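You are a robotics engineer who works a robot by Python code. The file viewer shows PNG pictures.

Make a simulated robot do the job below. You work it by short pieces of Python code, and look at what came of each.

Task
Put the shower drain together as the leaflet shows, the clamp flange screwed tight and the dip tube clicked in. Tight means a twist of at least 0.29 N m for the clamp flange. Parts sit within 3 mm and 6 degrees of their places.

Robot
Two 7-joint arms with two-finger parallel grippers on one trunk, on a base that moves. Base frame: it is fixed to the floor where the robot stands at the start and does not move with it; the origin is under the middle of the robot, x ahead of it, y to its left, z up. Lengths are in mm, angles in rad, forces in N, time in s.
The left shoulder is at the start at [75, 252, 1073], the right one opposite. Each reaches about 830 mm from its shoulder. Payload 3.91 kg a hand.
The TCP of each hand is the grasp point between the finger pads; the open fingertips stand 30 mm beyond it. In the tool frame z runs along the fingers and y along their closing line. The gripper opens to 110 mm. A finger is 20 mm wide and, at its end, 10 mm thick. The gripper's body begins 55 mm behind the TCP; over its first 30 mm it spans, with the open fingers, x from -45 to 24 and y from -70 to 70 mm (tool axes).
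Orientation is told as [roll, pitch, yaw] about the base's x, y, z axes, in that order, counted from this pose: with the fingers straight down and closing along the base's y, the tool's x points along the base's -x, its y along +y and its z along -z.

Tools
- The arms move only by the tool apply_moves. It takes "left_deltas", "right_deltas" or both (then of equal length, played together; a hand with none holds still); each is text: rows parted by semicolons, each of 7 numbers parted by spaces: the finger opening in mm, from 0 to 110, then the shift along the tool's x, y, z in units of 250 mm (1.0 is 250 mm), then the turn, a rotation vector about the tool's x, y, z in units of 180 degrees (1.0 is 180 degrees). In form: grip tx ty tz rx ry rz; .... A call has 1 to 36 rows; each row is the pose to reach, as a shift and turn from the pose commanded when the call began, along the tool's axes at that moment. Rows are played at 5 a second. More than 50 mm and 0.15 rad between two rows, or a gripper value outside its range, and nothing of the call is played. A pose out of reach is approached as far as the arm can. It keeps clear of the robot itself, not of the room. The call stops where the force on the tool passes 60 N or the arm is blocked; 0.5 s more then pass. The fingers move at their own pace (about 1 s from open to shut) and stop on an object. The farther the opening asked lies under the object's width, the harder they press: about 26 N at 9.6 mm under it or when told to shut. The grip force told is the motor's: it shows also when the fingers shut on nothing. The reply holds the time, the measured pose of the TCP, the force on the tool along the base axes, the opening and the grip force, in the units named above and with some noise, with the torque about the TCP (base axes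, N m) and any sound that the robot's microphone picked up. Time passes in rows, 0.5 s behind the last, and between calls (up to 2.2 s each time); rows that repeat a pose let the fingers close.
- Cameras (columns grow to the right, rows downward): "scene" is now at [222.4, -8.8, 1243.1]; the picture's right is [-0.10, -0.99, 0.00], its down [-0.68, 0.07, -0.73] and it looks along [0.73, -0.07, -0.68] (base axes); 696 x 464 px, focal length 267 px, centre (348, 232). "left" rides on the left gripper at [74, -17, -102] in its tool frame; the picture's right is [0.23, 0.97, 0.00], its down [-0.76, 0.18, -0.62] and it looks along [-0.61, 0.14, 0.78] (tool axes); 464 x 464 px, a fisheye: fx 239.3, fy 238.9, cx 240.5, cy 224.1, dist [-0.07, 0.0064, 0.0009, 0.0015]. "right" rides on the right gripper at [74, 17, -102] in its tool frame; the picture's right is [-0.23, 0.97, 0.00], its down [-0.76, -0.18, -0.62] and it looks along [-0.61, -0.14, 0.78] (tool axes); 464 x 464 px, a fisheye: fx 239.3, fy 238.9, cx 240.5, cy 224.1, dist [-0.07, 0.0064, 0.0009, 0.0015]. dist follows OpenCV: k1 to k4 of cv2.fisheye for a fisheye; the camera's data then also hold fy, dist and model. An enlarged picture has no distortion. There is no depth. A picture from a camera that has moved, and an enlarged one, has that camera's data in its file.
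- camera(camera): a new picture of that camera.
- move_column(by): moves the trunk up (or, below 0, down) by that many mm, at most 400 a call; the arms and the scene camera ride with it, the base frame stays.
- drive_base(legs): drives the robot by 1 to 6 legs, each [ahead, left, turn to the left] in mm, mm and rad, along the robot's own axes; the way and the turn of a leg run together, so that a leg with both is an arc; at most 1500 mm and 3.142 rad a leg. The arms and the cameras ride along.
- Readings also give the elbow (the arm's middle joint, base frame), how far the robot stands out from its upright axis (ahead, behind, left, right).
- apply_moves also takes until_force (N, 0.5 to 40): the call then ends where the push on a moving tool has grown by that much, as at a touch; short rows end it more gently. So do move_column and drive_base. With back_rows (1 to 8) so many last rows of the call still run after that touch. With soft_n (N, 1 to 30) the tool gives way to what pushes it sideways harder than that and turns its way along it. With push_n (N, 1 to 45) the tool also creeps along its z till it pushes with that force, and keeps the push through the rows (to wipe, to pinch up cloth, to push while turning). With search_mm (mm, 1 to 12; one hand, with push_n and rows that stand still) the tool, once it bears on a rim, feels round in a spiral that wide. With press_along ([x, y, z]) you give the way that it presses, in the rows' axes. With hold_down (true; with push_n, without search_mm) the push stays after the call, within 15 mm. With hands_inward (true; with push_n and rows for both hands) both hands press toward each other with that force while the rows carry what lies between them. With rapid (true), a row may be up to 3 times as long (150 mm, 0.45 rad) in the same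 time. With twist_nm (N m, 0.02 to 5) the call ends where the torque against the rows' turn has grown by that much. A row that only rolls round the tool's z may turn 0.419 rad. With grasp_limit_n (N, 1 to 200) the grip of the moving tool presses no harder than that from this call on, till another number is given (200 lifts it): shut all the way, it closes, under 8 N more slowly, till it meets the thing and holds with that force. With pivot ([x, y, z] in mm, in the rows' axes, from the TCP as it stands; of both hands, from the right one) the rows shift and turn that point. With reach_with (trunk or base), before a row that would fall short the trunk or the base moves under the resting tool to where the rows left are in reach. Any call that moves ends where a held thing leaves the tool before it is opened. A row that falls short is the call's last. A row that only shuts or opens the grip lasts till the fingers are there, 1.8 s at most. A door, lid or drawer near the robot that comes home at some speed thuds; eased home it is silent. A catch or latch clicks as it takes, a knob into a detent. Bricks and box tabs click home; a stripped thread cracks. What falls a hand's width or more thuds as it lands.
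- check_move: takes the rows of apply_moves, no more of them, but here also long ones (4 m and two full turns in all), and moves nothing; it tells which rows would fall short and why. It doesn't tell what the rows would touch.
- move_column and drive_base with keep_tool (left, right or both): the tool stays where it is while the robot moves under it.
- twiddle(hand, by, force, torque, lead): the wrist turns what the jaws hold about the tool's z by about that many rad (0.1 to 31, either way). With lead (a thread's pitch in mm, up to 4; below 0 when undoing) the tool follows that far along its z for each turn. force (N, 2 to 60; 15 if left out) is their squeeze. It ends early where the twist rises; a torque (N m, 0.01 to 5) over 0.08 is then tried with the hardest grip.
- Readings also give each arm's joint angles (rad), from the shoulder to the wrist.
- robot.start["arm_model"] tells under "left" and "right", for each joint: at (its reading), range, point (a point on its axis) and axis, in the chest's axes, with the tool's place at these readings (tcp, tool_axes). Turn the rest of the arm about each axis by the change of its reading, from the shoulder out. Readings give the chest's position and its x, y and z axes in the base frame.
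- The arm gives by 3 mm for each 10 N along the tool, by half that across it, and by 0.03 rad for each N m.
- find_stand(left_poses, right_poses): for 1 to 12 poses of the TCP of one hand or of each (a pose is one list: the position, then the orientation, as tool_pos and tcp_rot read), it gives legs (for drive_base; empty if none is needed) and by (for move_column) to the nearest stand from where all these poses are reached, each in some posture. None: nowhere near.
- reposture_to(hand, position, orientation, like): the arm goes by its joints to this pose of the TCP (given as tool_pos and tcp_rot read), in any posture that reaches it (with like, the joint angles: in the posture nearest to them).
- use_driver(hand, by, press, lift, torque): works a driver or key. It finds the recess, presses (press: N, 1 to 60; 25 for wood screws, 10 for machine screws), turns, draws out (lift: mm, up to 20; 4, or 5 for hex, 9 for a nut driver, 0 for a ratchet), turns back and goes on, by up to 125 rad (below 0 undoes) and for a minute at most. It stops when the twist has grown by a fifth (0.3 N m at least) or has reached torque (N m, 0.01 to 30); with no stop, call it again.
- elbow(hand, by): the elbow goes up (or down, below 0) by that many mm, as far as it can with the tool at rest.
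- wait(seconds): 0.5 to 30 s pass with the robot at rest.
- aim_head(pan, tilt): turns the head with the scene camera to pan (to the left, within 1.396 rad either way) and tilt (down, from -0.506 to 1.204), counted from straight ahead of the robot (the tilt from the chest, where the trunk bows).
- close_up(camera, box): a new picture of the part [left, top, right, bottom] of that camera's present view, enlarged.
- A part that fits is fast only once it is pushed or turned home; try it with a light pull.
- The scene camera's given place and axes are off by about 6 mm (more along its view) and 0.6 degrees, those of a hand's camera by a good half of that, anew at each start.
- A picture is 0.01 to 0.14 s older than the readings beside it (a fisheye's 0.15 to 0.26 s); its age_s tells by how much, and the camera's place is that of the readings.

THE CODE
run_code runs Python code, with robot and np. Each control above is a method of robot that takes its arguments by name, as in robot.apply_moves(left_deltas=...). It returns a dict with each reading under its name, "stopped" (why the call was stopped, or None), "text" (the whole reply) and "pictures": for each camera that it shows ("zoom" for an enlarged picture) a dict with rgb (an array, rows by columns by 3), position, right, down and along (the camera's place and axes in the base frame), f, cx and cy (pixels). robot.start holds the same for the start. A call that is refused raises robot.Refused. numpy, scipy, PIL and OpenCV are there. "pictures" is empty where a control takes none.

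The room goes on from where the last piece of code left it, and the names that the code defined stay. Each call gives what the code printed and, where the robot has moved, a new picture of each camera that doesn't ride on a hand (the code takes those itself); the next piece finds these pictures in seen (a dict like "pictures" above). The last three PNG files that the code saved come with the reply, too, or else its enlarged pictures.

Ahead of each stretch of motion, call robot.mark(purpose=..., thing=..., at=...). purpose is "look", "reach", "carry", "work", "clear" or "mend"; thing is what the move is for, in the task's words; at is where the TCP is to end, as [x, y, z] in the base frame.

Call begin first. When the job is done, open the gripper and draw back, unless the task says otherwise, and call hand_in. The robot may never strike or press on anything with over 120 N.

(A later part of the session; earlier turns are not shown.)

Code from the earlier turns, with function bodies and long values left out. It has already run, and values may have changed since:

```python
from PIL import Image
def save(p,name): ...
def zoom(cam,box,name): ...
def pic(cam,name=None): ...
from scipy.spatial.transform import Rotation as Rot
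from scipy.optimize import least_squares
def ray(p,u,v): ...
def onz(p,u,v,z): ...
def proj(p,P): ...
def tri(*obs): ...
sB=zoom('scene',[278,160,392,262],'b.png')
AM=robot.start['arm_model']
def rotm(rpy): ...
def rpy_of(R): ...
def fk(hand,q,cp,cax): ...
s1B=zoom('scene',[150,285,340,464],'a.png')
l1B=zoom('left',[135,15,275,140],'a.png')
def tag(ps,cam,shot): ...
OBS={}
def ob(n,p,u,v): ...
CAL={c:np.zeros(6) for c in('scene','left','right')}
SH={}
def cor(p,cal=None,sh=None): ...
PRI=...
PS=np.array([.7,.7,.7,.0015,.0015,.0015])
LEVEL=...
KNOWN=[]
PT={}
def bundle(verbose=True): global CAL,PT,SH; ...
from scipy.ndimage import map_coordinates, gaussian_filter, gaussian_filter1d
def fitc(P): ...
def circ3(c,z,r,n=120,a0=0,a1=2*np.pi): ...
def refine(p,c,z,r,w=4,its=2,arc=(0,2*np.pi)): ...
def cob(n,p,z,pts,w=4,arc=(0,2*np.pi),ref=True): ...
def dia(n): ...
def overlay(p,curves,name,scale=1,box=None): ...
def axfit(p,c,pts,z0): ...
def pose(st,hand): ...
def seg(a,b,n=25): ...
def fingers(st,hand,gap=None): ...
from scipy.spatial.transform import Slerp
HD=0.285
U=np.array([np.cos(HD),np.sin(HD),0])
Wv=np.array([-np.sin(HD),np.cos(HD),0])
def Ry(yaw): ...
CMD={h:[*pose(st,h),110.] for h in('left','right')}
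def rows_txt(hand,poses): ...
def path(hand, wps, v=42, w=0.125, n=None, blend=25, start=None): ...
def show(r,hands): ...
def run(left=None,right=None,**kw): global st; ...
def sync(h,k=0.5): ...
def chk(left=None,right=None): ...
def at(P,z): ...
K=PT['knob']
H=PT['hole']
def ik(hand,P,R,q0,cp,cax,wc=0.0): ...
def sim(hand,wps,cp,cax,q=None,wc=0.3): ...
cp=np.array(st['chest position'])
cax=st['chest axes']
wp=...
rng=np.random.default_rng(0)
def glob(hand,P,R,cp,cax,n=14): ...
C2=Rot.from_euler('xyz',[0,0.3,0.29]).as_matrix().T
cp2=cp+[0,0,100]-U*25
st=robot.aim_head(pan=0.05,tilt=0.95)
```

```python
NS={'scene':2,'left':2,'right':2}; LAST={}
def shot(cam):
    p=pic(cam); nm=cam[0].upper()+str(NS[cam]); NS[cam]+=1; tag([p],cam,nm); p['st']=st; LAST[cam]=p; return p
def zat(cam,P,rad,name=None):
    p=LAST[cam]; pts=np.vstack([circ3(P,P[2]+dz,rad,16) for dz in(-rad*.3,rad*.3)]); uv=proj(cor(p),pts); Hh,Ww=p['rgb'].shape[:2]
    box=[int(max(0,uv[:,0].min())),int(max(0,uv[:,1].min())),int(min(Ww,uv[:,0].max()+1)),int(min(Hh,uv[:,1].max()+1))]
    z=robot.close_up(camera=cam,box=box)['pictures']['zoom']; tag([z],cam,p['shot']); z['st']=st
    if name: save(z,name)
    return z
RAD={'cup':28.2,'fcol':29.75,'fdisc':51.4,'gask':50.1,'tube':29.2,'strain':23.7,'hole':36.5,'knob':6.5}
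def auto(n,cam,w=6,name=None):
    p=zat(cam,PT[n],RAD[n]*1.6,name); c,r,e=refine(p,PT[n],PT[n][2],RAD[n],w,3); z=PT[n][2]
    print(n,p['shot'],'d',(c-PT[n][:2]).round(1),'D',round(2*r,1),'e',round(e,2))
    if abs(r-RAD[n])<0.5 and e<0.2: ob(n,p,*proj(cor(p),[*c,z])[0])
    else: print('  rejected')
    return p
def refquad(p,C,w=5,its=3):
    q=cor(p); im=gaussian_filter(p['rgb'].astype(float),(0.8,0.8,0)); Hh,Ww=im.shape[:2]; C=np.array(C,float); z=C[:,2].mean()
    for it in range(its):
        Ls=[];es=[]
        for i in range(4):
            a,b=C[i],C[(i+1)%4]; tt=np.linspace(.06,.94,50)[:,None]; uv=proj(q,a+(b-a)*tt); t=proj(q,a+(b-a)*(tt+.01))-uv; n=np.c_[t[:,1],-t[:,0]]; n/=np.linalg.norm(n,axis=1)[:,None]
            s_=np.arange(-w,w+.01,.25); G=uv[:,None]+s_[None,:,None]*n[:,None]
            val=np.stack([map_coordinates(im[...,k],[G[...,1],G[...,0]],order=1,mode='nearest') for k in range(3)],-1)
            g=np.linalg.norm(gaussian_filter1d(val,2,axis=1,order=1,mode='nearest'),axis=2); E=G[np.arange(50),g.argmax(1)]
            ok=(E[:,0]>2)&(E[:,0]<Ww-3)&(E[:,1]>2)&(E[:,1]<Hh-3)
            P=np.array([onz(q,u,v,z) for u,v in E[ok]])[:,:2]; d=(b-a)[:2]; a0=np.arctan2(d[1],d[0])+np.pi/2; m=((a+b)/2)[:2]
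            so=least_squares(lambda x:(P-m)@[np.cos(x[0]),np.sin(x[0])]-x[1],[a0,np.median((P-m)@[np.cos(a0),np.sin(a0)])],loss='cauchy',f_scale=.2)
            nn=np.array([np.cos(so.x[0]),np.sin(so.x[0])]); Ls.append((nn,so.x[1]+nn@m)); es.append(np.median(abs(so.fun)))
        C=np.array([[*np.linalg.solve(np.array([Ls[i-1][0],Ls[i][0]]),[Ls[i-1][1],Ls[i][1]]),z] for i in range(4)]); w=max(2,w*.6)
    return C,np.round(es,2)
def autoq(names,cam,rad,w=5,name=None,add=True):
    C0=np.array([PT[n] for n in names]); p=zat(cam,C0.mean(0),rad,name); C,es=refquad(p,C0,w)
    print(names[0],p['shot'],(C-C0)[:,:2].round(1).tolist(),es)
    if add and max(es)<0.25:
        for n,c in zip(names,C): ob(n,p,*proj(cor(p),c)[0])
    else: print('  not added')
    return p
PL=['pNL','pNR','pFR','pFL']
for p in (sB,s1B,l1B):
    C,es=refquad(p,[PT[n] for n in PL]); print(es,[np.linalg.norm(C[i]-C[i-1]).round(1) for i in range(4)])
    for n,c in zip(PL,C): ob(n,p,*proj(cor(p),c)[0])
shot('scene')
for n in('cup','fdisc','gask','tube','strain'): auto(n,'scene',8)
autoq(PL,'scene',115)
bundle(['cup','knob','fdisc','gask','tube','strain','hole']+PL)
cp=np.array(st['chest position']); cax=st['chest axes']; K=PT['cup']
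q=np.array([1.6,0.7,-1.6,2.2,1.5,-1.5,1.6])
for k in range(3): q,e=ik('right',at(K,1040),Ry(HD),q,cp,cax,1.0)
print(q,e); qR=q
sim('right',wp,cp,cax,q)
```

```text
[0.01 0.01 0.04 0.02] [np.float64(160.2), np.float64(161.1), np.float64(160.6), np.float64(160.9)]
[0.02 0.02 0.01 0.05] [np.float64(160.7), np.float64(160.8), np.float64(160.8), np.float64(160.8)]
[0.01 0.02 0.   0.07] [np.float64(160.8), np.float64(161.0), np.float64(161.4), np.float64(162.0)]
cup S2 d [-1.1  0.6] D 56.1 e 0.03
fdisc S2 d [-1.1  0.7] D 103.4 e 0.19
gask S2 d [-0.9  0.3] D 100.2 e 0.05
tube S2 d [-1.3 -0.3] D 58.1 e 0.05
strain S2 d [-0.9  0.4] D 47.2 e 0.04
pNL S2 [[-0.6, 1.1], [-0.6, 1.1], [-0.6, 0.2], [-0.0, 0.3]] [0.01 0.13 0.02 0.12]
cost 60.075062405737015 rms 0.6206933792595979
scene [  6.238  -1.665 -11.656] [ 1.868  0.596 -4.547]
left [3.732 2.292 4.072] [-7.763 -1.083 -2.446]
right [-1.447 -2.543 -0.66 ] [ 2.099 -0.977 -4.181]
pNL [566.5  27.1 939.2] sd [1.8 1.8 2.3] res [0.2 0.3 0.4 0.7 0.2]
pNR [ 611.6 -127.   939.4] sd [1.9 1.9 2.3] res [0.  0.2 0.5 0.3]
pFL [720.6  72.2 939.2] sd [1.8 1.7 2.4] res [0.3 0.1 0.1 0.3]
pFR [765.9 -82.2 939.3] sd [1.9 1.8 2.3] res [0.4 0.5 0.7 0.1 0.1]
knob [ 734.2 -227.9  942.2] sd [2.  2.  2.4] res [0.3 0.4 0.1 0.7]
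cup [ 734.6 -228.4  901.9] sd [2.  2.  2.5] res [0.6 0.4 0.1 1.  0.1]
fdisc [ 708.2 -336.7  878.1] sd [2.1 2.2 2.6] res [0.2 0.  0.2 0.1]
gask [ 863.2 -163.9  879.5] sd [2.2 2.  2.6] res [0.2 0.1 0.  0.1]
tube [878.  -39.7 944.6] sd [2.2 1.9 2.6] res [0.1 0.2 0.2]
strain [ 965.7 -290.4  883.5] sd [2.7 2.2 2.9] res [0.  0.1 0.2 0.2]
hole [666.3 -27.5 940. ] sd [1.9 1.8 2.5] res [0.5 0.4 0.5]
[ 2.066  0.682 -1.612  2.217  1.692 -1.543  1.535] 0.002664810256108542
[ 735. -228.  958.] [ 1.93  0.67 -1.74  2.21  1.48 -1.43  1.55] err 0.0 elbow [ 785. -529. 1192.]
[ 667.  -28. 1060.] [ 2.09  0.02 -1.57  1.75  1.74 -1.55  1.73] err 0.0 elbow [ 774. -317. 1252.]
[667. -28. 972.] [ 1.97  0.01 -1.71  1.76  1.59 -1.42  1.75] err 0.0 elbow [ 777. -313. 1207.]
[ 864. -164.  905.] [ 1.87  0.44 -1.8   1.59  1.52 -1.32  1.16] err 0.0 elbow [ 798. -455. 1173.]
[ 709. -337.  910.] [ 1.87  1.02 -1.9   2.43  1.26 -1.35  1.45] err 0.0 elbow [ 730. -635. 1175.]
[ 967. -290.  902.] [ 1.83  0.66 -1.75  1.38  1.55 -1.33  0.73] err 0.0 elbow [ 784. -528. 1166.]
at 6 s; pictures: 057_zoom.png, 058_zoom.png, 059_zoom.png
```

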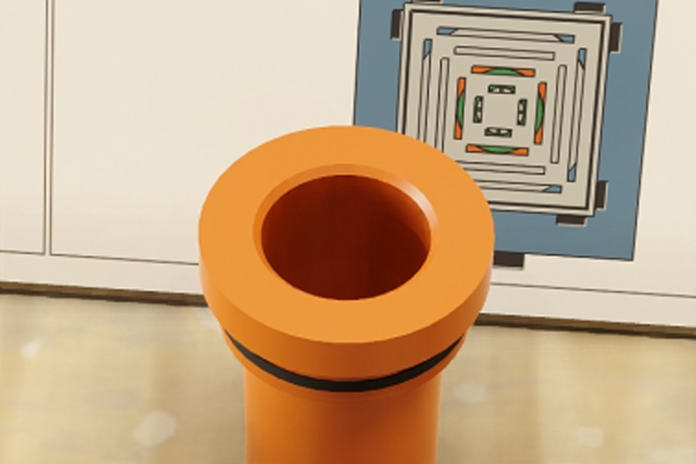

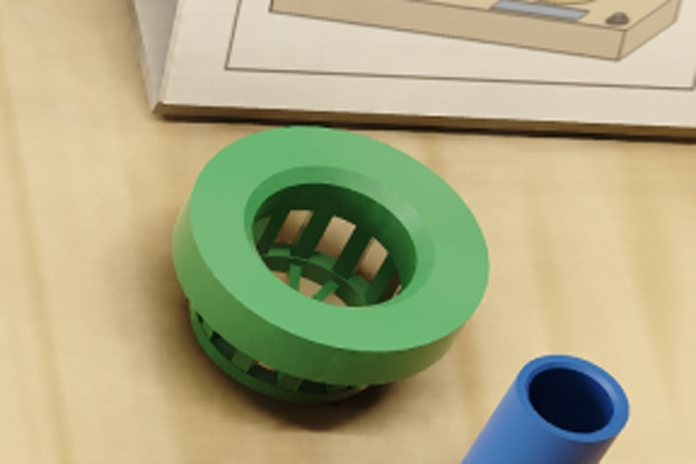

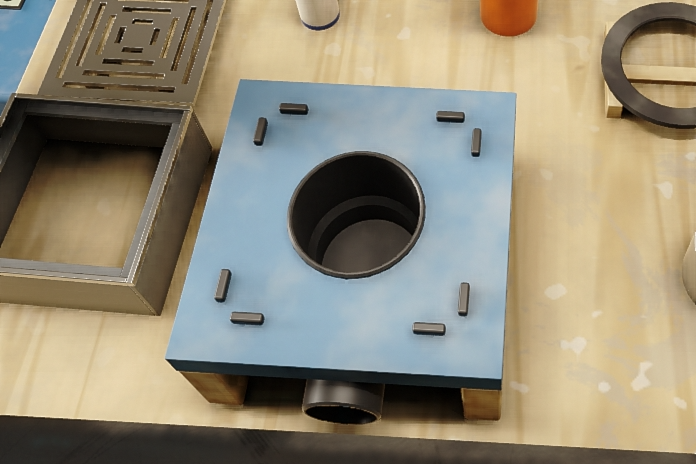

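```python
q0=np.array(st['right_joint angles'])
for qq in (qR,ik('right',at(K,1040),Ry(HD),np.array([1.5,0.6,-1.2,2.2,1.5,-1.8,1.5]),cp,cax,0)[0]):
    print(qq)
    for t in np.linspace(0,1,9):
        P,R,pts=fk('right',q0+(qq-q0)*t,cp,cax); print(P.round(0),'u',round(P@U),rpy_of(R).round(2),'elbow',pts[3].round(0))
print(LAST['scene']['position'])
```

```text
[ 2.066  0.682 -1.612  2.217  1.692 -1.543  1.535]
[ 831. -339. 1170.] u 702 [ 0.   -0.    0.29] elbow [ 663. -593. 1412.]
[ 840. -439. 1176.] u 682 [ 0.07 -0.05 -0.02] elbow [ 609. -666. 1387.]
[ 829. -498. 1149.] u 656 [ 0.19 -0.01 -0.24] elbow [ 573. -719. 1330.]
[ 818. -504. 1105.] u 644 [ 0.31  0.1  -0.33] elbow [ 567. -744. 1259.]
[ 811. -461. 1065.] u 649 [ 0.39  0.2  -0.3 ] elbow [ 593. -741. 1192.]
[ 800. -389. 1044.] u 659 [ 0.43  0.25 -0.17] elbow [ 643. -712. 1149.]
[ 780. -313. 1040.] u 660 [ 0.38  0.23 -0.  ] elbow [ 703. -662. 1142.]
[ 753. -256. 1041.] u 650 [0.24 0.14 0.15] elbow [ 754. -599. 1173.]
[ 735. -228. 1040.] u 641 [0.   0.   0.29] elbow [ 781. -533. 1235.]
[ 1.64   0.615 -1.148  2.217  1.539 -1.912  1.551]
[ 831. -339. 1170.] u 702 [ 0.   -0.    0.29] elbow [ 663. -593. 1412.]
[ 837. -436. 1172.] u 680 [ 0.03 -0.03  0.01] elbow [ 618. -664. 1382.]
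[ 824. -498. 1144.] u 651 [ 0.11  0.02 -0.19] elbow [ 586. -716. 1325.]
[ 809. -514. 1099.] u 632 [ 0.18  0.11 -0.29] elbow [ 578. -742. 1254.]
[ 799. -487. 1055.] u 630 [ 0.23  0.21 -0.29] elbow [ 596. -740. 1182.]
[ 791. -428. 1027.] u 639 [ 0.26  0.26 -0.19] elbow [ 635. -711. 1125.]
[ 779. -355. 1018.] u 647 [ 0.24  0.25 -0.05] elbow [ 688. -660. 1094.]
[ 759. -285. 1026.] u 648 [0.15 0.16 0.12] elbow [ 741. -592. 1096.]
[ 735. -228. 1040.] u 641 [ 0.   -0.    0.29] elbow [ 782. -516. 1128.]
[ 499.5 -155.1 1360.2]
at 6 s; pictures: none, as the robot has not moved
```

```python
robot.mark(purpose='reach',thing='trap cup',at=list(at(K,958)))
st=robot.reposture_to(hand='right',position=list(at(K,1035)),orientation=[0,0,HD],like=[1.9,0.65,-1.45,2.22,1.62,-1.68,1.54])
CMD['right']=[at(K,1035),Ry(HD),110.]; show(st,['right']); print(st['chest position'],st['right_elbow']); sync('left',.6)
p=shot('right'); save(p,'a.png')
for n in('cup','fdisc','gask','tube','strain','hole'): auto(n,'right',8,'b.png' if n=='cup' else None)
autoq(PL,'right',115,name='c.png')
```

```text
t 11.2 stopped: None
right pos [734.4, -227.9, 1035.5] rot [0.0, -0.004, 0.288] F [0.3, -0.9, 0.2] M [0.0, 0.0, -0.01] gap 110.3 gf 0.1 
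   cmd [ 734.6 -228.4 1035. ] [0.    0.    0.285] q [1.857, 0.675, -1.424, 2.222, 1.599, -1.686, 1.546]
[373.6, -195.2, 1206.9] [783.7, -530.4, 1184.9]
cup R2 d [-2.4  0.3] D 53.4 e 0.19
  rejected
fdisc R2 d [-4.1  0.8] D 102.7 e 0.09
gask R2 d [-2.8  1. ] D 101.2 e 0.11
  rejected
tube R2 d [-1.3  0.4] D 55.7 e 0.45
  rejected
strain R2 d [-1.9  0.1] D 47.6 e 0.06
hole R2 d [-4.2  0.8] D 72.6 e 0.17
pNL R2 [[2.3, 3.1], [-2.5, 1.1], [-4.0, 0.9], [-3.5, 1.7]] [0.3  0.   0.07 0.16]
  not added
at 11 s; pictures: scene, a.png, b.png, c.png
```

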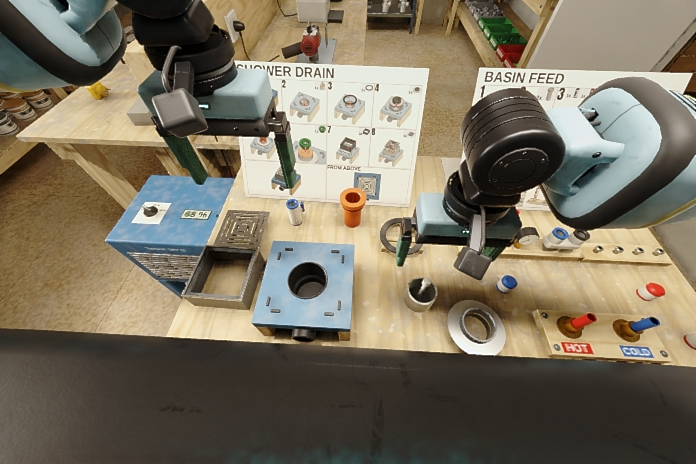

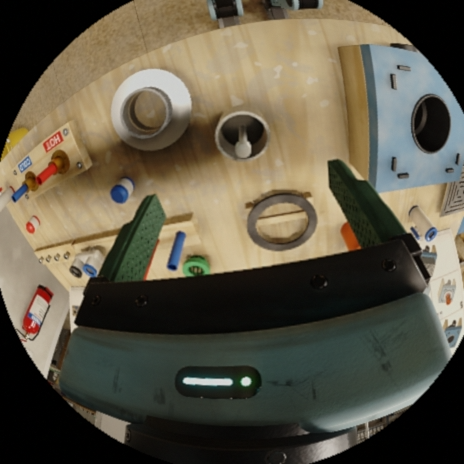

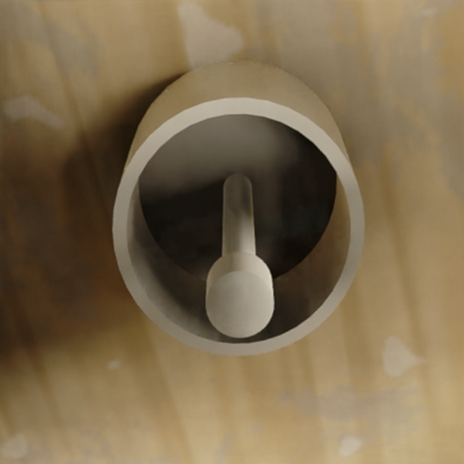

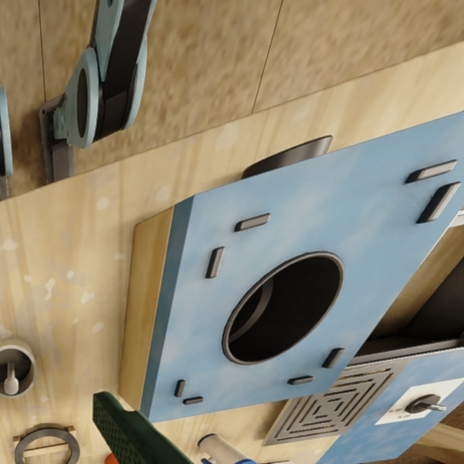

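```python
p=LAST['right']; P,R=CMD['right'][:2]
print(R.T@(p['position']-P),R.T@p['along'],R.T@p['right']); P_,R_=pose(st,'right'); print(R_.T@(p['position']-P_),R_.T@p['along'],R_.T@p['right'])
pc=zat('right',PT['cup'],28.2*1.6)
cob('cup',pc,902,[(113,230),(238,98),(364,225),(240,356),(150,140)],w=3)
cob('knob',pc,942,[(207,305),(240,271),(274,303),(241,338)],ref=False)
pp=zat('right',np.mean([PT[n] for n in PL],0),115)
ob('pNR',pp,193,196); ob('pFR',pp,148,423)
pg=zat('right',PT['gask'],80); c,r_,e=refine(pg,PT['gask'][:2]+[-2.8,1],879.5,50.5,3); ob('gask',pg,*proj(cor(pg),[*c,879.5])[0])
bundle(['cup','knob','fdisc','gask','tube','strain','hole']+PL)
for k in SH: print(k,(SH[k]/PS).round(1))
f1=zat('right',P+R@[0,58,18],24); f2=zat('right',P+R@[0,-58,18],24)
overlay(f1,fingers(st,'right'),'a.png'); overlay(f2,fingers(st,'right'),'b.png')
```

```text
[  74.154   17.421 -101.7  ] [-0.611 -0.14   0.779] [-0.226  0.974 -0.002]
[  73.675   17.148 -101.496] [-0.607 -0.142  0.782] [-0.229  0.973 -0.001]
cup R2 [ 730.4 -227.5] D 56.3 e 0.03
knob R2 [ 730.8 -227.3] D 13.1 e 0.07
cost 68.99179654435144 rms 0.6202984368936763
scene [  5.444  -0.629 -12.828] [ 1.279  1.36  -4.274]
left [4.706 1.478 3.623] [-6.795 -1.396 -2.066]
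right [-2.549 -0.5    0.729] [ 8.656  0.848 -3.769]
pNL [564.9  27.5 938.9] sd [1.8 1.8 2.2] res [0.2 0.3 0.4 0.6 0.2]
pNR [ 610.  -126.8  938.9] sd [1.8 1.9 2.2] res [0.  0.3 0.5 0.4 0.3]
pFL [719.   72.5 938.9] sd [1.7 1.8 2.2] res [0.3 0.1 0.1 0.3]
pFR [764.  -81.8 939. ] sd [1.8 1.9 2.2] res [0.2 0.2 0.9 0.4 0.4 0.8]
knob [ 733.  -228.   941.6] sd [1.9 2.  2.2] res [0.3 0.2 0.2 0.9 0.3]
cup [ 732.9 -228.3  901.4] sd [1.9 2.1 2.3] res [0.5 0.3 0.2 1.  0.1 0.2]
fdisc [ 706.4 -337.   877.5] sd [2.  2.3 2.4] res [0.3 0.1 0.2 0.1 0.2]
gask [ 861.6 -163.9  879.3] sd [2.1 2.  2.4] res [0.3 0.2 0.1 0.  0.2]
tube [876.7 -39.5 944.1] sd [2.1 2.  2.5] res [0.1 0.2 0.3]
strain [ 963.7 -290.5  883.5] sd [2.4 2.3 2.5] res [0.2 0.3 0.3 0.3 0.2]
hole [664.6 -27.2 939.9] sd [1.8 1.8 2.2] res [0.7 0.3 0.5 0.1]
L0 [ 0.3  0.7 -0.  -0.5  0.7 -1. ]
L1 [ 0.1 -0.5  0.2 -0.  -0.8  0.8]
R1 [-0.  -1.3 -1.   1.   0.4 -0.6]
R2 [-0.3  1.1  1.  -0.3 -0.3  0.3]
S0 [ 0.4  0.  -0.3  0.1  0.  -0.3]
S1 [-0.3  0.2  0.2 -0.3  0.3  0.4]
S2 [ 0.1 -0.2 -0.   0.2 -0.2 -0.3]
at 11 s; pictures: a.png, b.png
```

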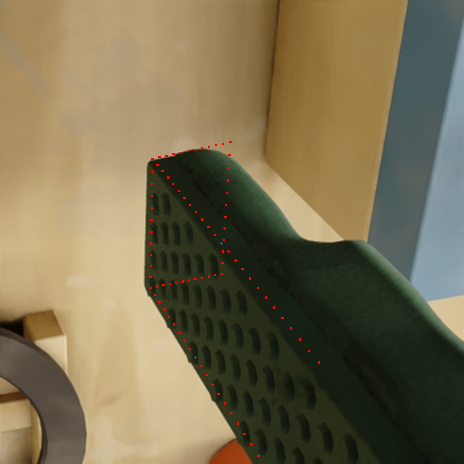

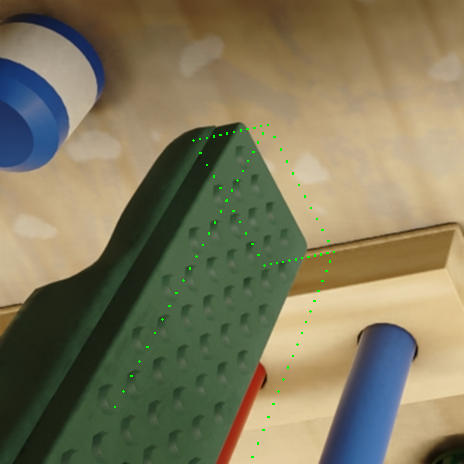

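```python
K=PT['knob'].copy(); H=PT['hole'].copy()
robot.mark(purpose='reach',thing='trap cup',at=list(at(K,958)))
pl=path('left',[(at(H,1110)+255*Wv+30*U,Ry(HD),80)])
pr=path('right',[(at(K,1000),None,60),(at(K,958),None,30)],n=len(pl))
print(len(pl)); run(left=pl,right=pr)
p=shot('right'); P,R=CMD['right'][:2]
print(R.T@(p['position']-P),R.T@p['along'],R.T@p['right'])
f3=zat('right',P+R@[0,0,25],30); overlay(f3,fingers(st,'right')+[circ3(K,K[2],6.5,30)],'a.png',1.6)
pc=zat('right',PT['cup'],45,'b.png')
save(shot('left'),'c.png')
```

```text
7
t 13.7 stopped: None
left pos [622.3, 224.8, 1111.8] rot [-0.005, -0.003, 0.288] F [1.1, -0.2, -0.8] M [0.01, 0.0, -0.02] gap 81.0 gf 0.0 
   cmd [ 621.7  225.9 1110. ] [0.    0.    0.285] q [2.051, 1.227, -1.398, 2.126, 1.775, -1.796, 0.929]
right pos [731.7, -226.5, 972.6] rot [0.032, -0.01, 0.289] F [-3.6, -3.6, 35.4] M [0.83, 0.3, 0.04] gap 29.6 gf 0.1 
   cmd [ 733. -228.  958.] [0.    0.    0.285] q [1.728, 0.695, -1.499, 2.229, 1.422, -1.587, 1.524]
  > left joints allow a turn about the tool's z of: [3.84, -2.094]
  > right joints allow a turn about the tool's z of: [1.396, -4.538]
[  75.968   15.173 -116.4  ] [-0.616 -0.113  0.779] [-0.223  0.974 -0.035]
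at 14 s; pictures: scene, a.png, b.png, c.png
```

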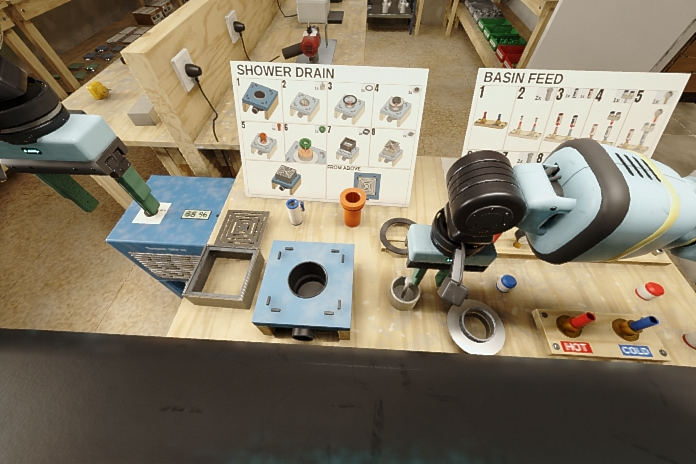

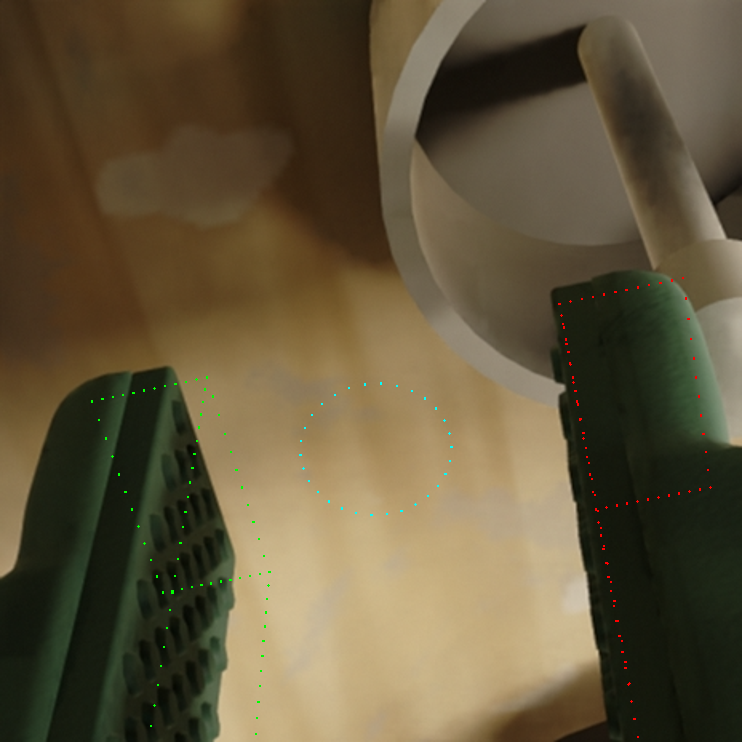

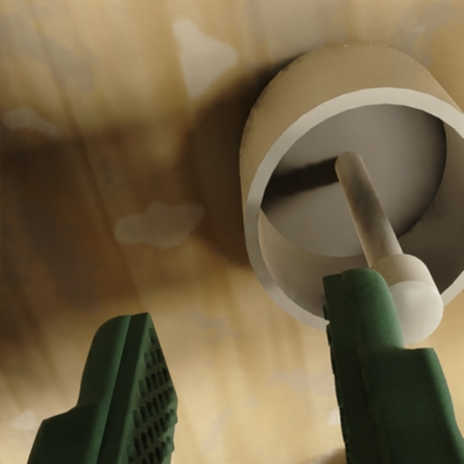

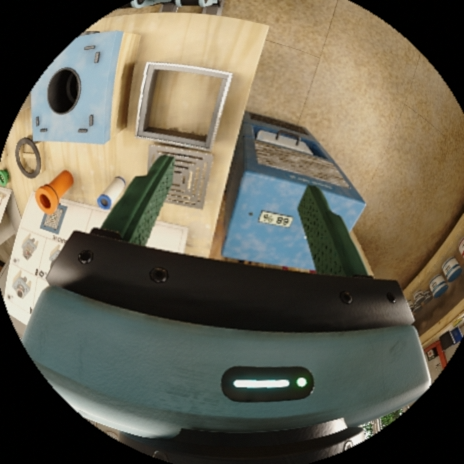

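```python
q=cor(pc); x,e=fitc(np.array([onz(q,u,v,901.4) for u,v in [(243,215),(290,127),(380,88),(460,112),(270,295)]])); c,r_,e=refine(pc,x[:2],901.4,x[2],3); print('rim',c,2*r_,e,'knob',onz(q,408,311,941.6),'stem foot',onz(q,348,165,862))
K=at(c,941.6)
robot.mark(purpose='mend',thing='trap cup',at=list(at(K,985)))
P0=CMD['right'][0]
run(right=[(at(P0,972),Ry(HD),30),(at(P0,985),Ry(HD),30),(at(P0*.5+K*.5,988),Ry(HD),36),(at(K,986),Ry(HD),40),(at(K,985),Ry(HD),40)])
p=shot('right'); pc=zat('right',at(K,915),50,'a.png')
c,r_,e=refine(pc,K,901.4,28.2,5); print('rim',c,2*r_,e)
shot('scene'); ps=zat('scene',at(K,915),70,'b.png')
c,r_,e=refine(ps,K,901.4,28.2,5); print('rim',c,2*r_,e)
auto('fdisc','scene');autoq(PL,'scene',115);auto('fdisc','right');auto('gask','right')
```

```text
rim [ 722.777 -198.76 ] 56.306869398578925 0.040202059052042216 knob [ 723.229 -198.333  941.6  ] stem foot [ 722.826 -198.542  862.   ]
t 15.7 stopped: None
right pos [723.9, -199.0, 985.5] rot [0.0, -0.003, 0.286] F [0.1, 0.7, -1.3] M [0.04, -0.01, -0.03] gap 40.2 gf 0.0 
   cmd [ 722.8 -198.8  985. ] [0.    0.    0.285] q [1.775, 0.578, -1.504, 2.183, 1.466, -1.628, 1.599]
  > right joints allow a turn about the tool's z of: [1.396, -4.538]
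rim [ 724.524 -200.168] 55.95208026090546 0.04148436129426614
rim [ 723.714 -199.405] 56.28484571939415 0.06858229002970972
fdisc S3 d [ 0.2 -0.3] D 102.8 e 0.06
pNL S3 [[-0.1, 0.0], [-0.3, 0.1], [-0.0, -0.5], [-0.2, -0.6]] [0.04 0.12 0.09 0.1 ]
fdisc R4 d [-0.6 -0. ] D 102.3 e 0.02
gask R4 d [-0.5 -2.5] D 98.6 e 0.1
  rejected
at 16 s; pictures: scene, a.png, b.png
```

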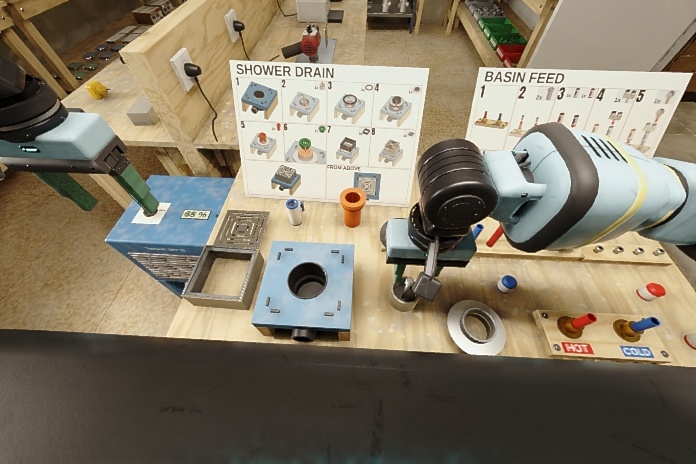

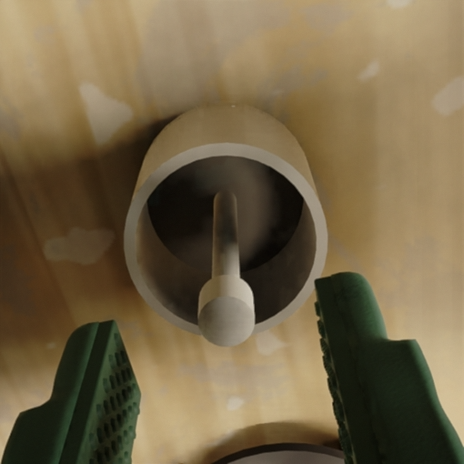

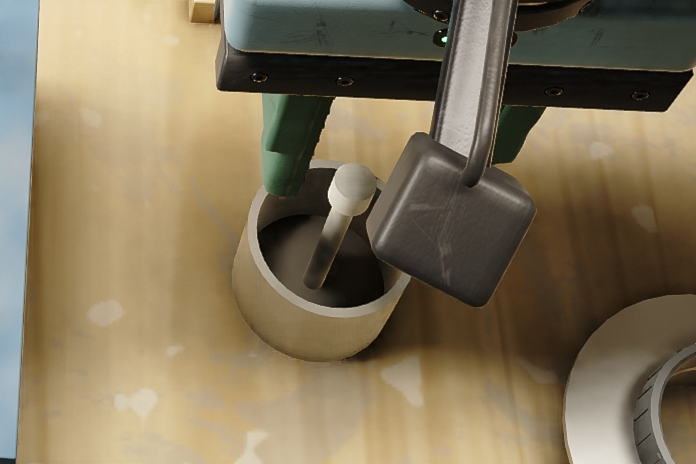

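```python
MOUNT={'right':(np.array([74,17,-102.]),np.array([[-.2276,.9738,0],[-.7608,-.1778,-.6241],[-.6078,-.142,.7813]]).T),
       'left':(np.array([74,-17,-102.]),np.array([[.2276,.9738,0],[-.7608,.1778,-.6241],[-.6078,.142,.7813]]).T)}
FING=[]
def fob(p,gap,sy,sx,u,v):
    A=np.stack([p['right'],p['down'],p['along']],1); FING.append((p['cam'],np.linalg.solve(A,ray(p,u,v)[1]),gap,sy,sx))
fob(f3,29.6,1,1,345,180);fob(f3,29.6,-1,1,107.5,229);fob(f3,29.6,-1,-1,147,350)
fob(pc,40.2,1,1,315,279);fob(pc,40.2,-1,1,113,320);fob(pc,40.2,-1,-1,141,390)
fob(f1,110.3,1,1,148,159);fob(f1,110.3,1,-1,146,288);fob(f2,110.3,-1,1,243,122);fob(f2,110.3,-1,-1,308,250)
FP=np.zeros(3)
def bundle(verbose=True):
    global CAL,SH,PT,FP
    names=[n for n in OBS if len(OBS[n])>=2]
    shots=sorted({s for n in names for s in OBS[n]}); cams=list(CAL); data=[]
    for i,n in enumerate(names):
        for s_,(p,u,v) in OBS[n].items():
            A=np.stack([p['right'],p['down'],p['along']],1); o,d=ray(p,u,v)
            data.append((i,cams.index(p['cam']),shots.index(s_),A,o,np.linalg.solve(A,d)))
    I,Ci,Si,As,Os,Ds=[np.array([d[k] for d in data]) for k in range(6)]
    X0=np.array([PT[n] if n in PT else tri(*OBS[n].values())[0] for n in names]); ns=21+6*len(shots)
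    def un(x): return x[:18].reshape(3,6),x[18:21],x[21:ns].reshape(-1,6),x[ns:].reshape(-1,3)
    PR=np.array([PRI[c] for c in cams])
    def f(x,raw=False):
        c,fp,s_,X=un(x); d=(c*PR)[Ci]+(s_*PS)[Si]
        o=Os+np.einsum('nij,nj->ni',As,d[:,:3]); dd=np.einsum('nij,nj->ni',As,Rot.from_rotvec(d[:,3:]).apply(Ds))
        V=X[I]-o; L=np.linalg.norm(V,axis=1,keepdims=True); e=np.cross(V,dd)
        fe=[]; Rc={k:Rot.from_rotvec((c*PR)[i,3:]).as_matrix() for i,k in enumerate(cams)}
        for cam,dr,gap,sy,sx in FING:
            m,A=MOUNT[cam]; fe.append(np.cross(np.array([sx*(10+fp[1]),sy*(gap/2+1+fp[0]),30+fp[2]])-m-A@(c*PR)[cams.index(cam),:3],A@Rc[cam]@dr))
        if raw: return np.linalg.norm(e,axis=1),np.linalg.norm(fe,axis=1)
        r=[(e/(0.2+0.0008*L)).ravel(),c.ravel(),s_.ravel(),np.ravel(fe)/0.35,fp/[1,1,.5]]
        for g in LEVEL:
            z=np.array([X[names.index(n),2] for n in g if n in names]); r.append((z-z.mean())/0.3)
        r.append(np.array([(X[names.index(n)]@np.array(a)-v)/sg for n,a,v,sg in KNOWN]))
        return np.concatenate(r)
    x0=np.concatenate([np.ravel([CAL[c]/PRI[c] for c in cams]),FP,np.ravel([SH.get(k,np.zeros(6))/PS for k in shots]),X0.ravel()])
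    sol=least_squares(f,x0,loss='soft_l1',f_scale=2,max_nfev=30)
    c,FP,s_,X=un(sol.x); CAL={k:c[i]*PRI[k] for i,k in enumerate(cams)}; SH={k:s_[i]*PS for i,k in enumerate(shots)}
    PT.update({n:X[i] for i,n in enumerate(names)})
    e,fe=f(sol.x,True); sd=np.sqrt(np.diag(np.linalg.inv(sol.jac.T@sol.jac)))[ns:].reshape(-1,3)
    print('cost',round(sol.cost,1),'rms',np.sqrt((e**2).mean()).round(2),'finger',FP.round(2),fe.round(1))
    for k in CAL: print(k,CAL[k][:3].round(1),(CAL[k][3:]*1000).round(1))
    for i,n in enumerate(names):
        if verbose is True or n in verbose: print(n,X[i].round(1),'sd',sd[i].round(1),'res',e[I==i].round(1))
RAD['cup2']=28.2
for p_ in(pc,ps):
    c,r_,e=refine(p_,K,901.4,28.2,5); ob('cup2',p_,*proj(cor(p_),[*c,901.4])[0])
shot('left'); autoq(PL,'left',115); auto('tube','left'); auto('hole','left')
P,R=CMD['left'][:2]; g1=zat('left',P+R@[0,43,18],24,'a.png'); g2=zat('left',P+R@[0,-43,18],24,'b.png'); print(st['left_finger_gap'])
bundle(['cup2','knob','fdisc','gask','tube','strain','hole']+PL)
def tcp_from(p):
    m,A=MOUNT[p['cam']]; R=Rot.from_matrix(np.stack([p['right'],p['down'],p['along']],1)@A.T).as_matrix(); return p['position']-R@m,R
for k in('left','right'): P,R=tcp_from(LAST[k]); print(k,P,rpy_of(R),pose(st,k)[0],CMD[k][0])
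```

```text
pNL L3 [[-4.5, 0.2], [2.9, 0.4], [-2.3, -2.0], [-2.9, -0.3]] [0.31 0.04 0.01 0.18]
  not added
tube L3 d [-0.6 -3.3] D 59.3 e 0.07
hole L3 d [-3.   0.2] D 71.9 e 0.32
  rejected
81.0
cost 77.8 rms 0.6 finger [ 0.06 -0.25 -0.02] [0.1 0.1 0.1 0.1 0.3 1.1 0.  0.4 0.2 0.2]
scene [  4.7  -1.1 -10.7] [ 1.7  0.3 -5.4]
left [5.  2.2 5.6] [-7.  -0.3 -3.5]
right [-0.7  0.4  2.5] [ 8.7  1.8 -6.6]
pNL [566.1  28.4 938.5] sd [0.9 0.9 1.3] res [0.2 0.2 0.5 0.6 0.1 0.2]
pNR [ 611.4 -125.5  938.5] sd [0.8 0.7 1.2] res [0.  0.2 0.5 0.4 0.3 0.3]
pFL [719.9  73.5 938.5] sd [0.9 0.9 1.3] res [0.3 0.2 0.2 0.2 0.2]
pFR [765.  -80.4 938.7] sd [0.8 0.8 1.3] res [0.2 0.2 0.9 0.2 0.4 0.9 0.2]
knob [ 734.3 -226.3  941.3] sd [0.8 0.6 1.3] res [0.3 0.3 0.2 0.9 0.3]
fdisc [ 708.1 -335.1  877.2] sd [0.8 0.8 1.4] res [0.3 0.1 0.2 0.2 0.1 0.3 0.1]
gask [ 862.4 -162.2  879.2] sd [1.1 0.8 1.5] res [0.3 0.2 0.1 0.1 0.2]
tube [876.5 -38.6 944.7] sd [1.2 0.9 1.5] res [0.3 0.4 0.1 0.3]
strain [ 964.5 -288.2  883.4] sd [1.5 0.9 1.7] res [0.3 0.2 0.1 0.3 0.1]
hole [665.8 -26.1 939.4] sd [0.8 0.8 1.3] res [0.6 0.3 0.5 0.1]
cup2 [ 730.  -198.2  891.6] sd [3.5 0.7 7.8] res [0.1 0.2]
left [ 622.918  224.842 1109.654] [-0.005 -0.002  0.289] [ 624.   226.5 1112. ] [ 621.73   225.938 1110.   ]
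right [ 724.453 -199.115  983.506] [ 0.001 -0.003  0.287] [ 723.9 -199.   985.5] [ 722.777 -198.76   985.   ]
at 16 s; pictures: a.png, b.png
```

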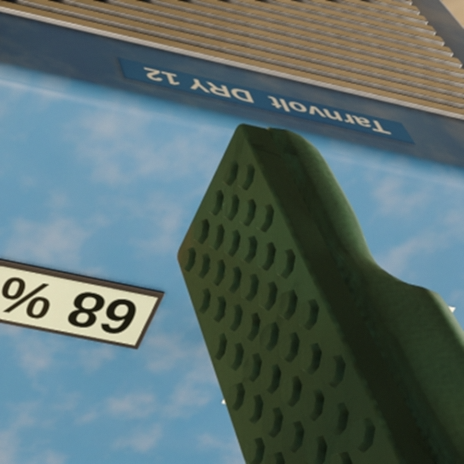

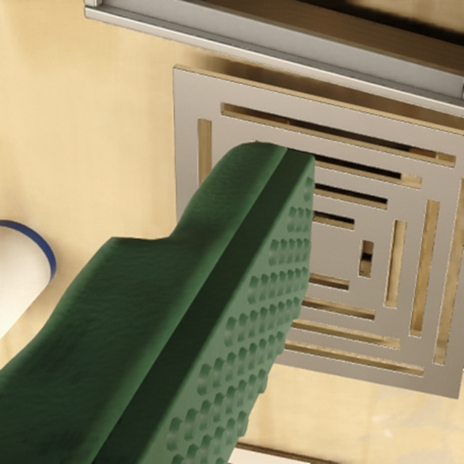

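```python
fob(g1,81,1,1,237,124);fob(g1,81,1,-1,177,257);fob(g2,81,-1,1,316,154);fob(g2,81,-1,-1,307,282)
LEVEL.append(['cup','cup2'])
bundle(['cup2','hole'])
for k in MOUNT: MOUNT[k][0][2]=-101.7
K=PT['cup2'].copy()
Pm=(tcp_from(LAST['right'])[0]+pose(st,'right')[0])/2; CMD['right'][0]=CMD['right'][0]+0.6*(Pm-CMD['right'][0])
robot.mark(purpose='reach',thing='trap cup',at=list(at(K,958)))
run(right=[(at(K,976),Ry(HD),36),(at(K,967),Ry(HD),32),(at(K,958),Ry(HD),26)],until_force=5)
p=shot('right'); pc=zat('right',at(K,925),42); overlay(pc,fingers(st,'right')+[circ3(K,941.3,6.5,30),circ3(K,K[2],28.2,60)],'a.png',1.5)
```

```text
cost 89.5 rms 0.62 finger [-0.04 -0.34 -0.04] [0.  0.  0.2 0.1 0.3 1.  0.1 0.4 0.2 0.3 0.2 0.5 0.2 0.6]
scene [ 7.3 -1.2 -8.7] [ 1.5 -0.9 -5.9]
left [0.  1.2 6.2] [-7.  2. -4.]
right [-0.4  0.3  3. ] [ 8.3  0.2 -8.6]
hole [666.5 -28.4 939.3] sd [0.8 0.7 1.3] res [0.6 0.4 0.6 0.2]
cup2 [ 726.2 -199.   901.3] sd [0.9 0.7 1.4] res [0.1 0.4]
t 17.2 stopped: None
right pos [726.1, -198.2, 956.8] rot [0.001, -0.001, 0.287] F [-0.2, 0.1, -0.1] M [0.0, 0.0, 0.02] gap 26.3 gf 0.1 
   cmd [ 726.2 -199.   958. ] [0.    0.    0.285] q [1.724, 0.579, -1.543, 2.162, 1.395, -1.595, 1.58]
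  > right joints allow a turn about the tool's z of: [1.396, -4.538]
at 17 s; pictures: scene, a.png
```

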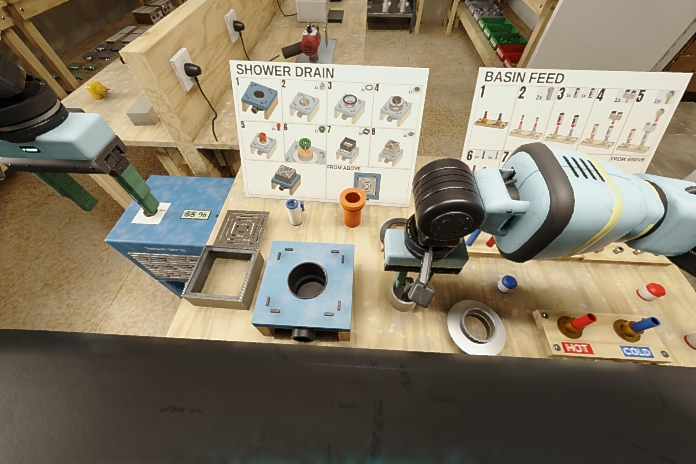

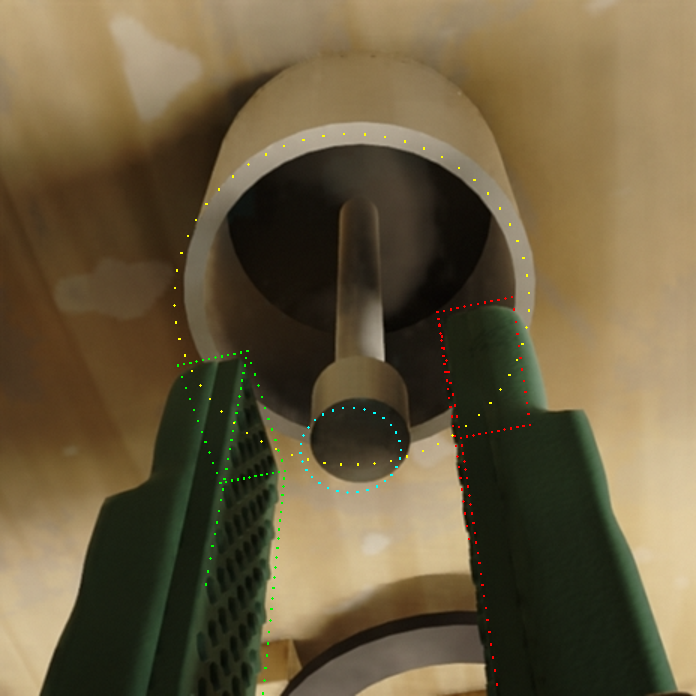

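```python
def rel(p,PR_=None):
    # the picture placed by the commanded pose, so that measures are relative to the hand
    m,A=MOUNT[p['cam']]; P,R=(PR_ or CMD[p['cam']])[:2]; q=dict(p); q['position']=P+R@m; q['right'],q['down'],q['along']=(R@A).T; q['shot']='rel'; return q
q=rel(pc); x,e=fitc(np.array([onz(cor(q),u/1.5,v/1.5,901.3) for u,v in[(184,290),(360,122),(535,285),(240,170)]]))
c,r_,e=refine(q,x[:2],901.3,x[2],3); print(c,2*r_,e); kn=onz(cor(q),360/1.5,440/1.5,941.3); print(kn)
c2,r_,e=refine(pc,c,901.3,28.2,6); ob('cup2',pc,*proj(cor(pc),[*c2,901.3])[0])
K=at((c+kn[:2])/2,958)
run(right=[(K,Ry(HD),22),(K,Ry(HD),0)],grasp_limit_n=18)
assert 8<st['right_finger_gap']<15
H=PT['hole'].copy()
robot.mark(purpose='carry',thing='trap cup',at=list(at(H,971)))
run(right=path('right',[(at(K,1058),None,0),(at(H,1058),None,0),(at(H,1050),None,0)],v=36,blend=45))
p=shot('right'); pc=zat('right',at(H,960),70,'a.png')
shot('left'); pl_=zat('left',at(H,960),70,'b.png')
shot('scene'); ps=zat('scene',at(H,960),90,'c.png')
```

```text
[ 723.846 -198.839] 55.51411748025188 0.06956051593086876
[ 724.607 -198.647  941.3  ]
t 18.3 stopped: None
right pos [723.8, -198.2, 956.8] rot [0.001, -0.001, 0.287] F [-0.8, -0.3, -0.4] M [-0.01, -0.03, -0.01] gap 11.8 gf 15.9 
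   cmd [ 724.2 -198.7  958. ] [0.    0.    0.285] q [1.723, 0.578, -1.543, 2.168, 1.393, -1.597, 1.587]
  > right joints allow a turn about the tool's z of: [1.396, -4.538]
t 21.4 stopped: None
right pos [666.1, -28.3, 1051.9] rot [0.001, -0.001, 0.287] F [0.5, -0.4, -0.2] M [-0.02, 0.02, 0.01] gap 11.8 gf 16.0 
   cmd [ 666.5  -28.4 1050. ] [0.    0.    0.285] q [1.911, 0.016, -1.45, 1.768, 1.593, -1.688, 1.754]
  > right joints allow a turn about the tool's z of: [1.222, -4.712]
at 21 s; pictures: scene, a.png, b.png, c.png
```

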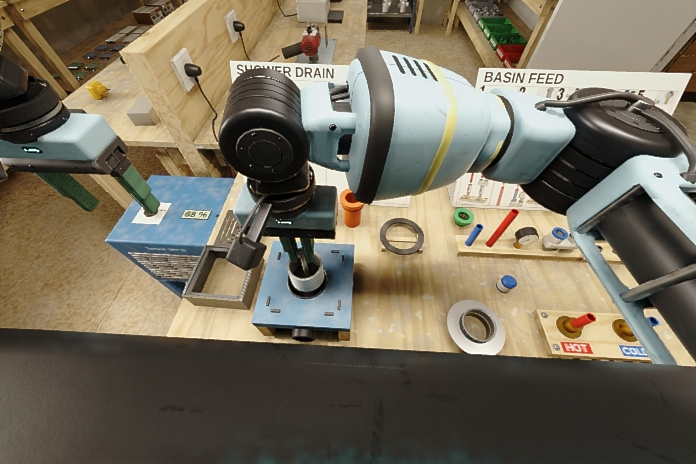

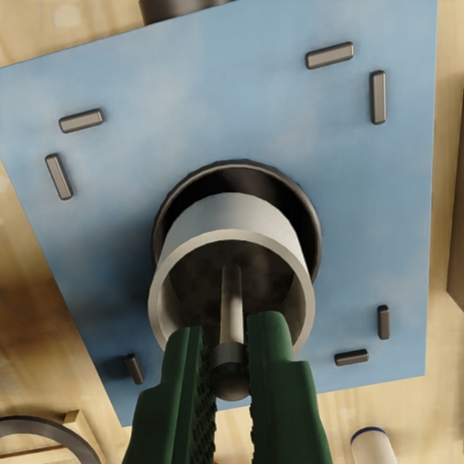

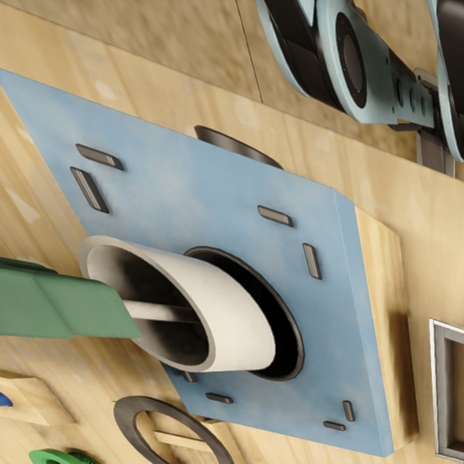

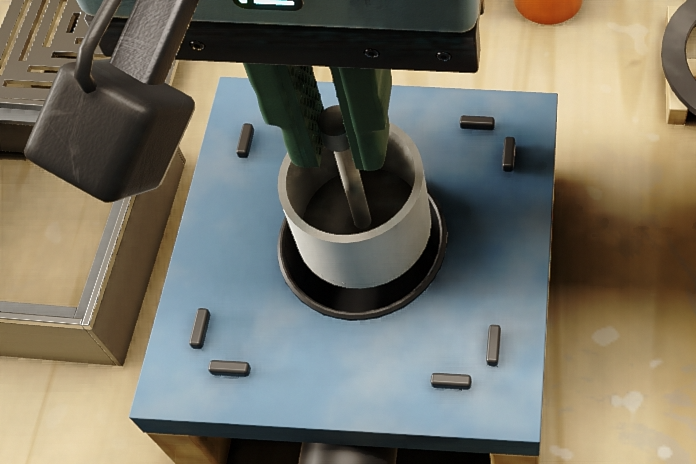

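```python
for p_,c in [(pc,[(379,97),(330,54),(80,120),(57,176),(134,370),None,(352,359),(385,324)]),(pl_,[(311,261),(274,215),(96,156),(86,189),None,(218,398),(334,427),(349,411)])]:
    for i,uv in enumerate(c):
        if uv: print(i,(onz(cor(p_),*uv,PT['lug%d'%i][2])-PT['lug%d'%i]).round(1))
def lugs(p_,add=True):
    q=cor(p_); out=[]
    for i in range(8):
        C=PT['lug%d'%i]; g=np.arange(-13,13.01,.25); X,Y=np.meshgrid(g,g); Pw=C+X.reshape(-1,1)*U+Y.reshape(-1,1)*Wv; uv=proj(q,Pw)
        out.append(np.stack([map_coordinates(p_['rgb'][...,k],[uv[:,1],uv[:,0]],order=1) for k in range(3)],-1).reshape(len(g),len(g),3)); out[-1][52,:]=[255,0,0]; out[-1][:,52]=[255,0,0]
    return np.hstack(out)
Image.fromarray(np.vstack([lugs(x) for x in(pc,pl_,ps,s1B,l1B)])).save('a.png')
zr_=1051-56.5
for p_,pts in[(pc,[(148,310),(232,229),(315,310),(175,252),(290,252)]),(ps,[(279,186),(300,229),(350,243),(400,226),(428,180)]),(pl_,[(80,255),(100,236),(180,285),(216,350),(197,372)])]:
    x,e=fitc(np.array([onz(cor(p_),u,v,zr_) for u,v in pts])); c,r_,e=refine(p_,x[:2],zr_,x[2],3); print('cup',c,2*r_,e); ob('cup3',p_,*proj(cor(p_),[*c,zr_])[0])
for p_,pts in[(pc,[(151,245),(237,159),(322,240),(176,185),(297,184)]),(ps,[(277,250),(300,300),(358,320),(420,293),(446,240)]),(pl_,[(186,250),(205,246),(270,286),(304,350),(280,381)])]:
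    x,e=fitc(np.array([onz(cor(p_),u,v,939.3) for u,v in pts])); print('hole',x,e)
for k in('right',): P,R=tcp_from(LAST[k]); print(k,P,rpy_of(R),pose(st,k)[0],CMD[k][0])
```

```text
0 [-0.7  3.1  0. ]
1 [-1.3  2.9  0. ]
2 [-1.5  1.3  0. ]
3 [-1.4  0.7  0. ]
4 [-0.2  0.6  0. ]
6 [0.9 2.6 0. ]
7 [1.1 3.  0. ]
0 [-1.8 -0.2  0. ]
1 [-2.1 -0.   0. ]
2 [-1.7 -1.   0. ]
3 [-1.8 -1.2  0. ]
5 [-1.9 -0.8  0. ]
6 [-0.7  0.   0. ]
7 [-1.9  0.4  0. ]
cup [667.579 -28.546] 56.855724027222 0.0569911398687033
cup [667.104 -29.959] 55.93925442489902 0.05385076496025043
cup [665.227 -30.539] 56.20448044958357 0.015719017522755507
hole [666.197 -26.317  36.382] 0.027355138558064596
hole [666.059 -27.998  35.881] 0.04896263763174602
hole [665.091 -30.015  36.234] 0.09765919203060491
right [ 666.127  -28.614 1051.643] [ 0.002 -0.001  0.287] [ 666.1  -28.3 1051.9] [ 666.471  -28.378 1050.   ]
at 21 s; pictures: a.png
```

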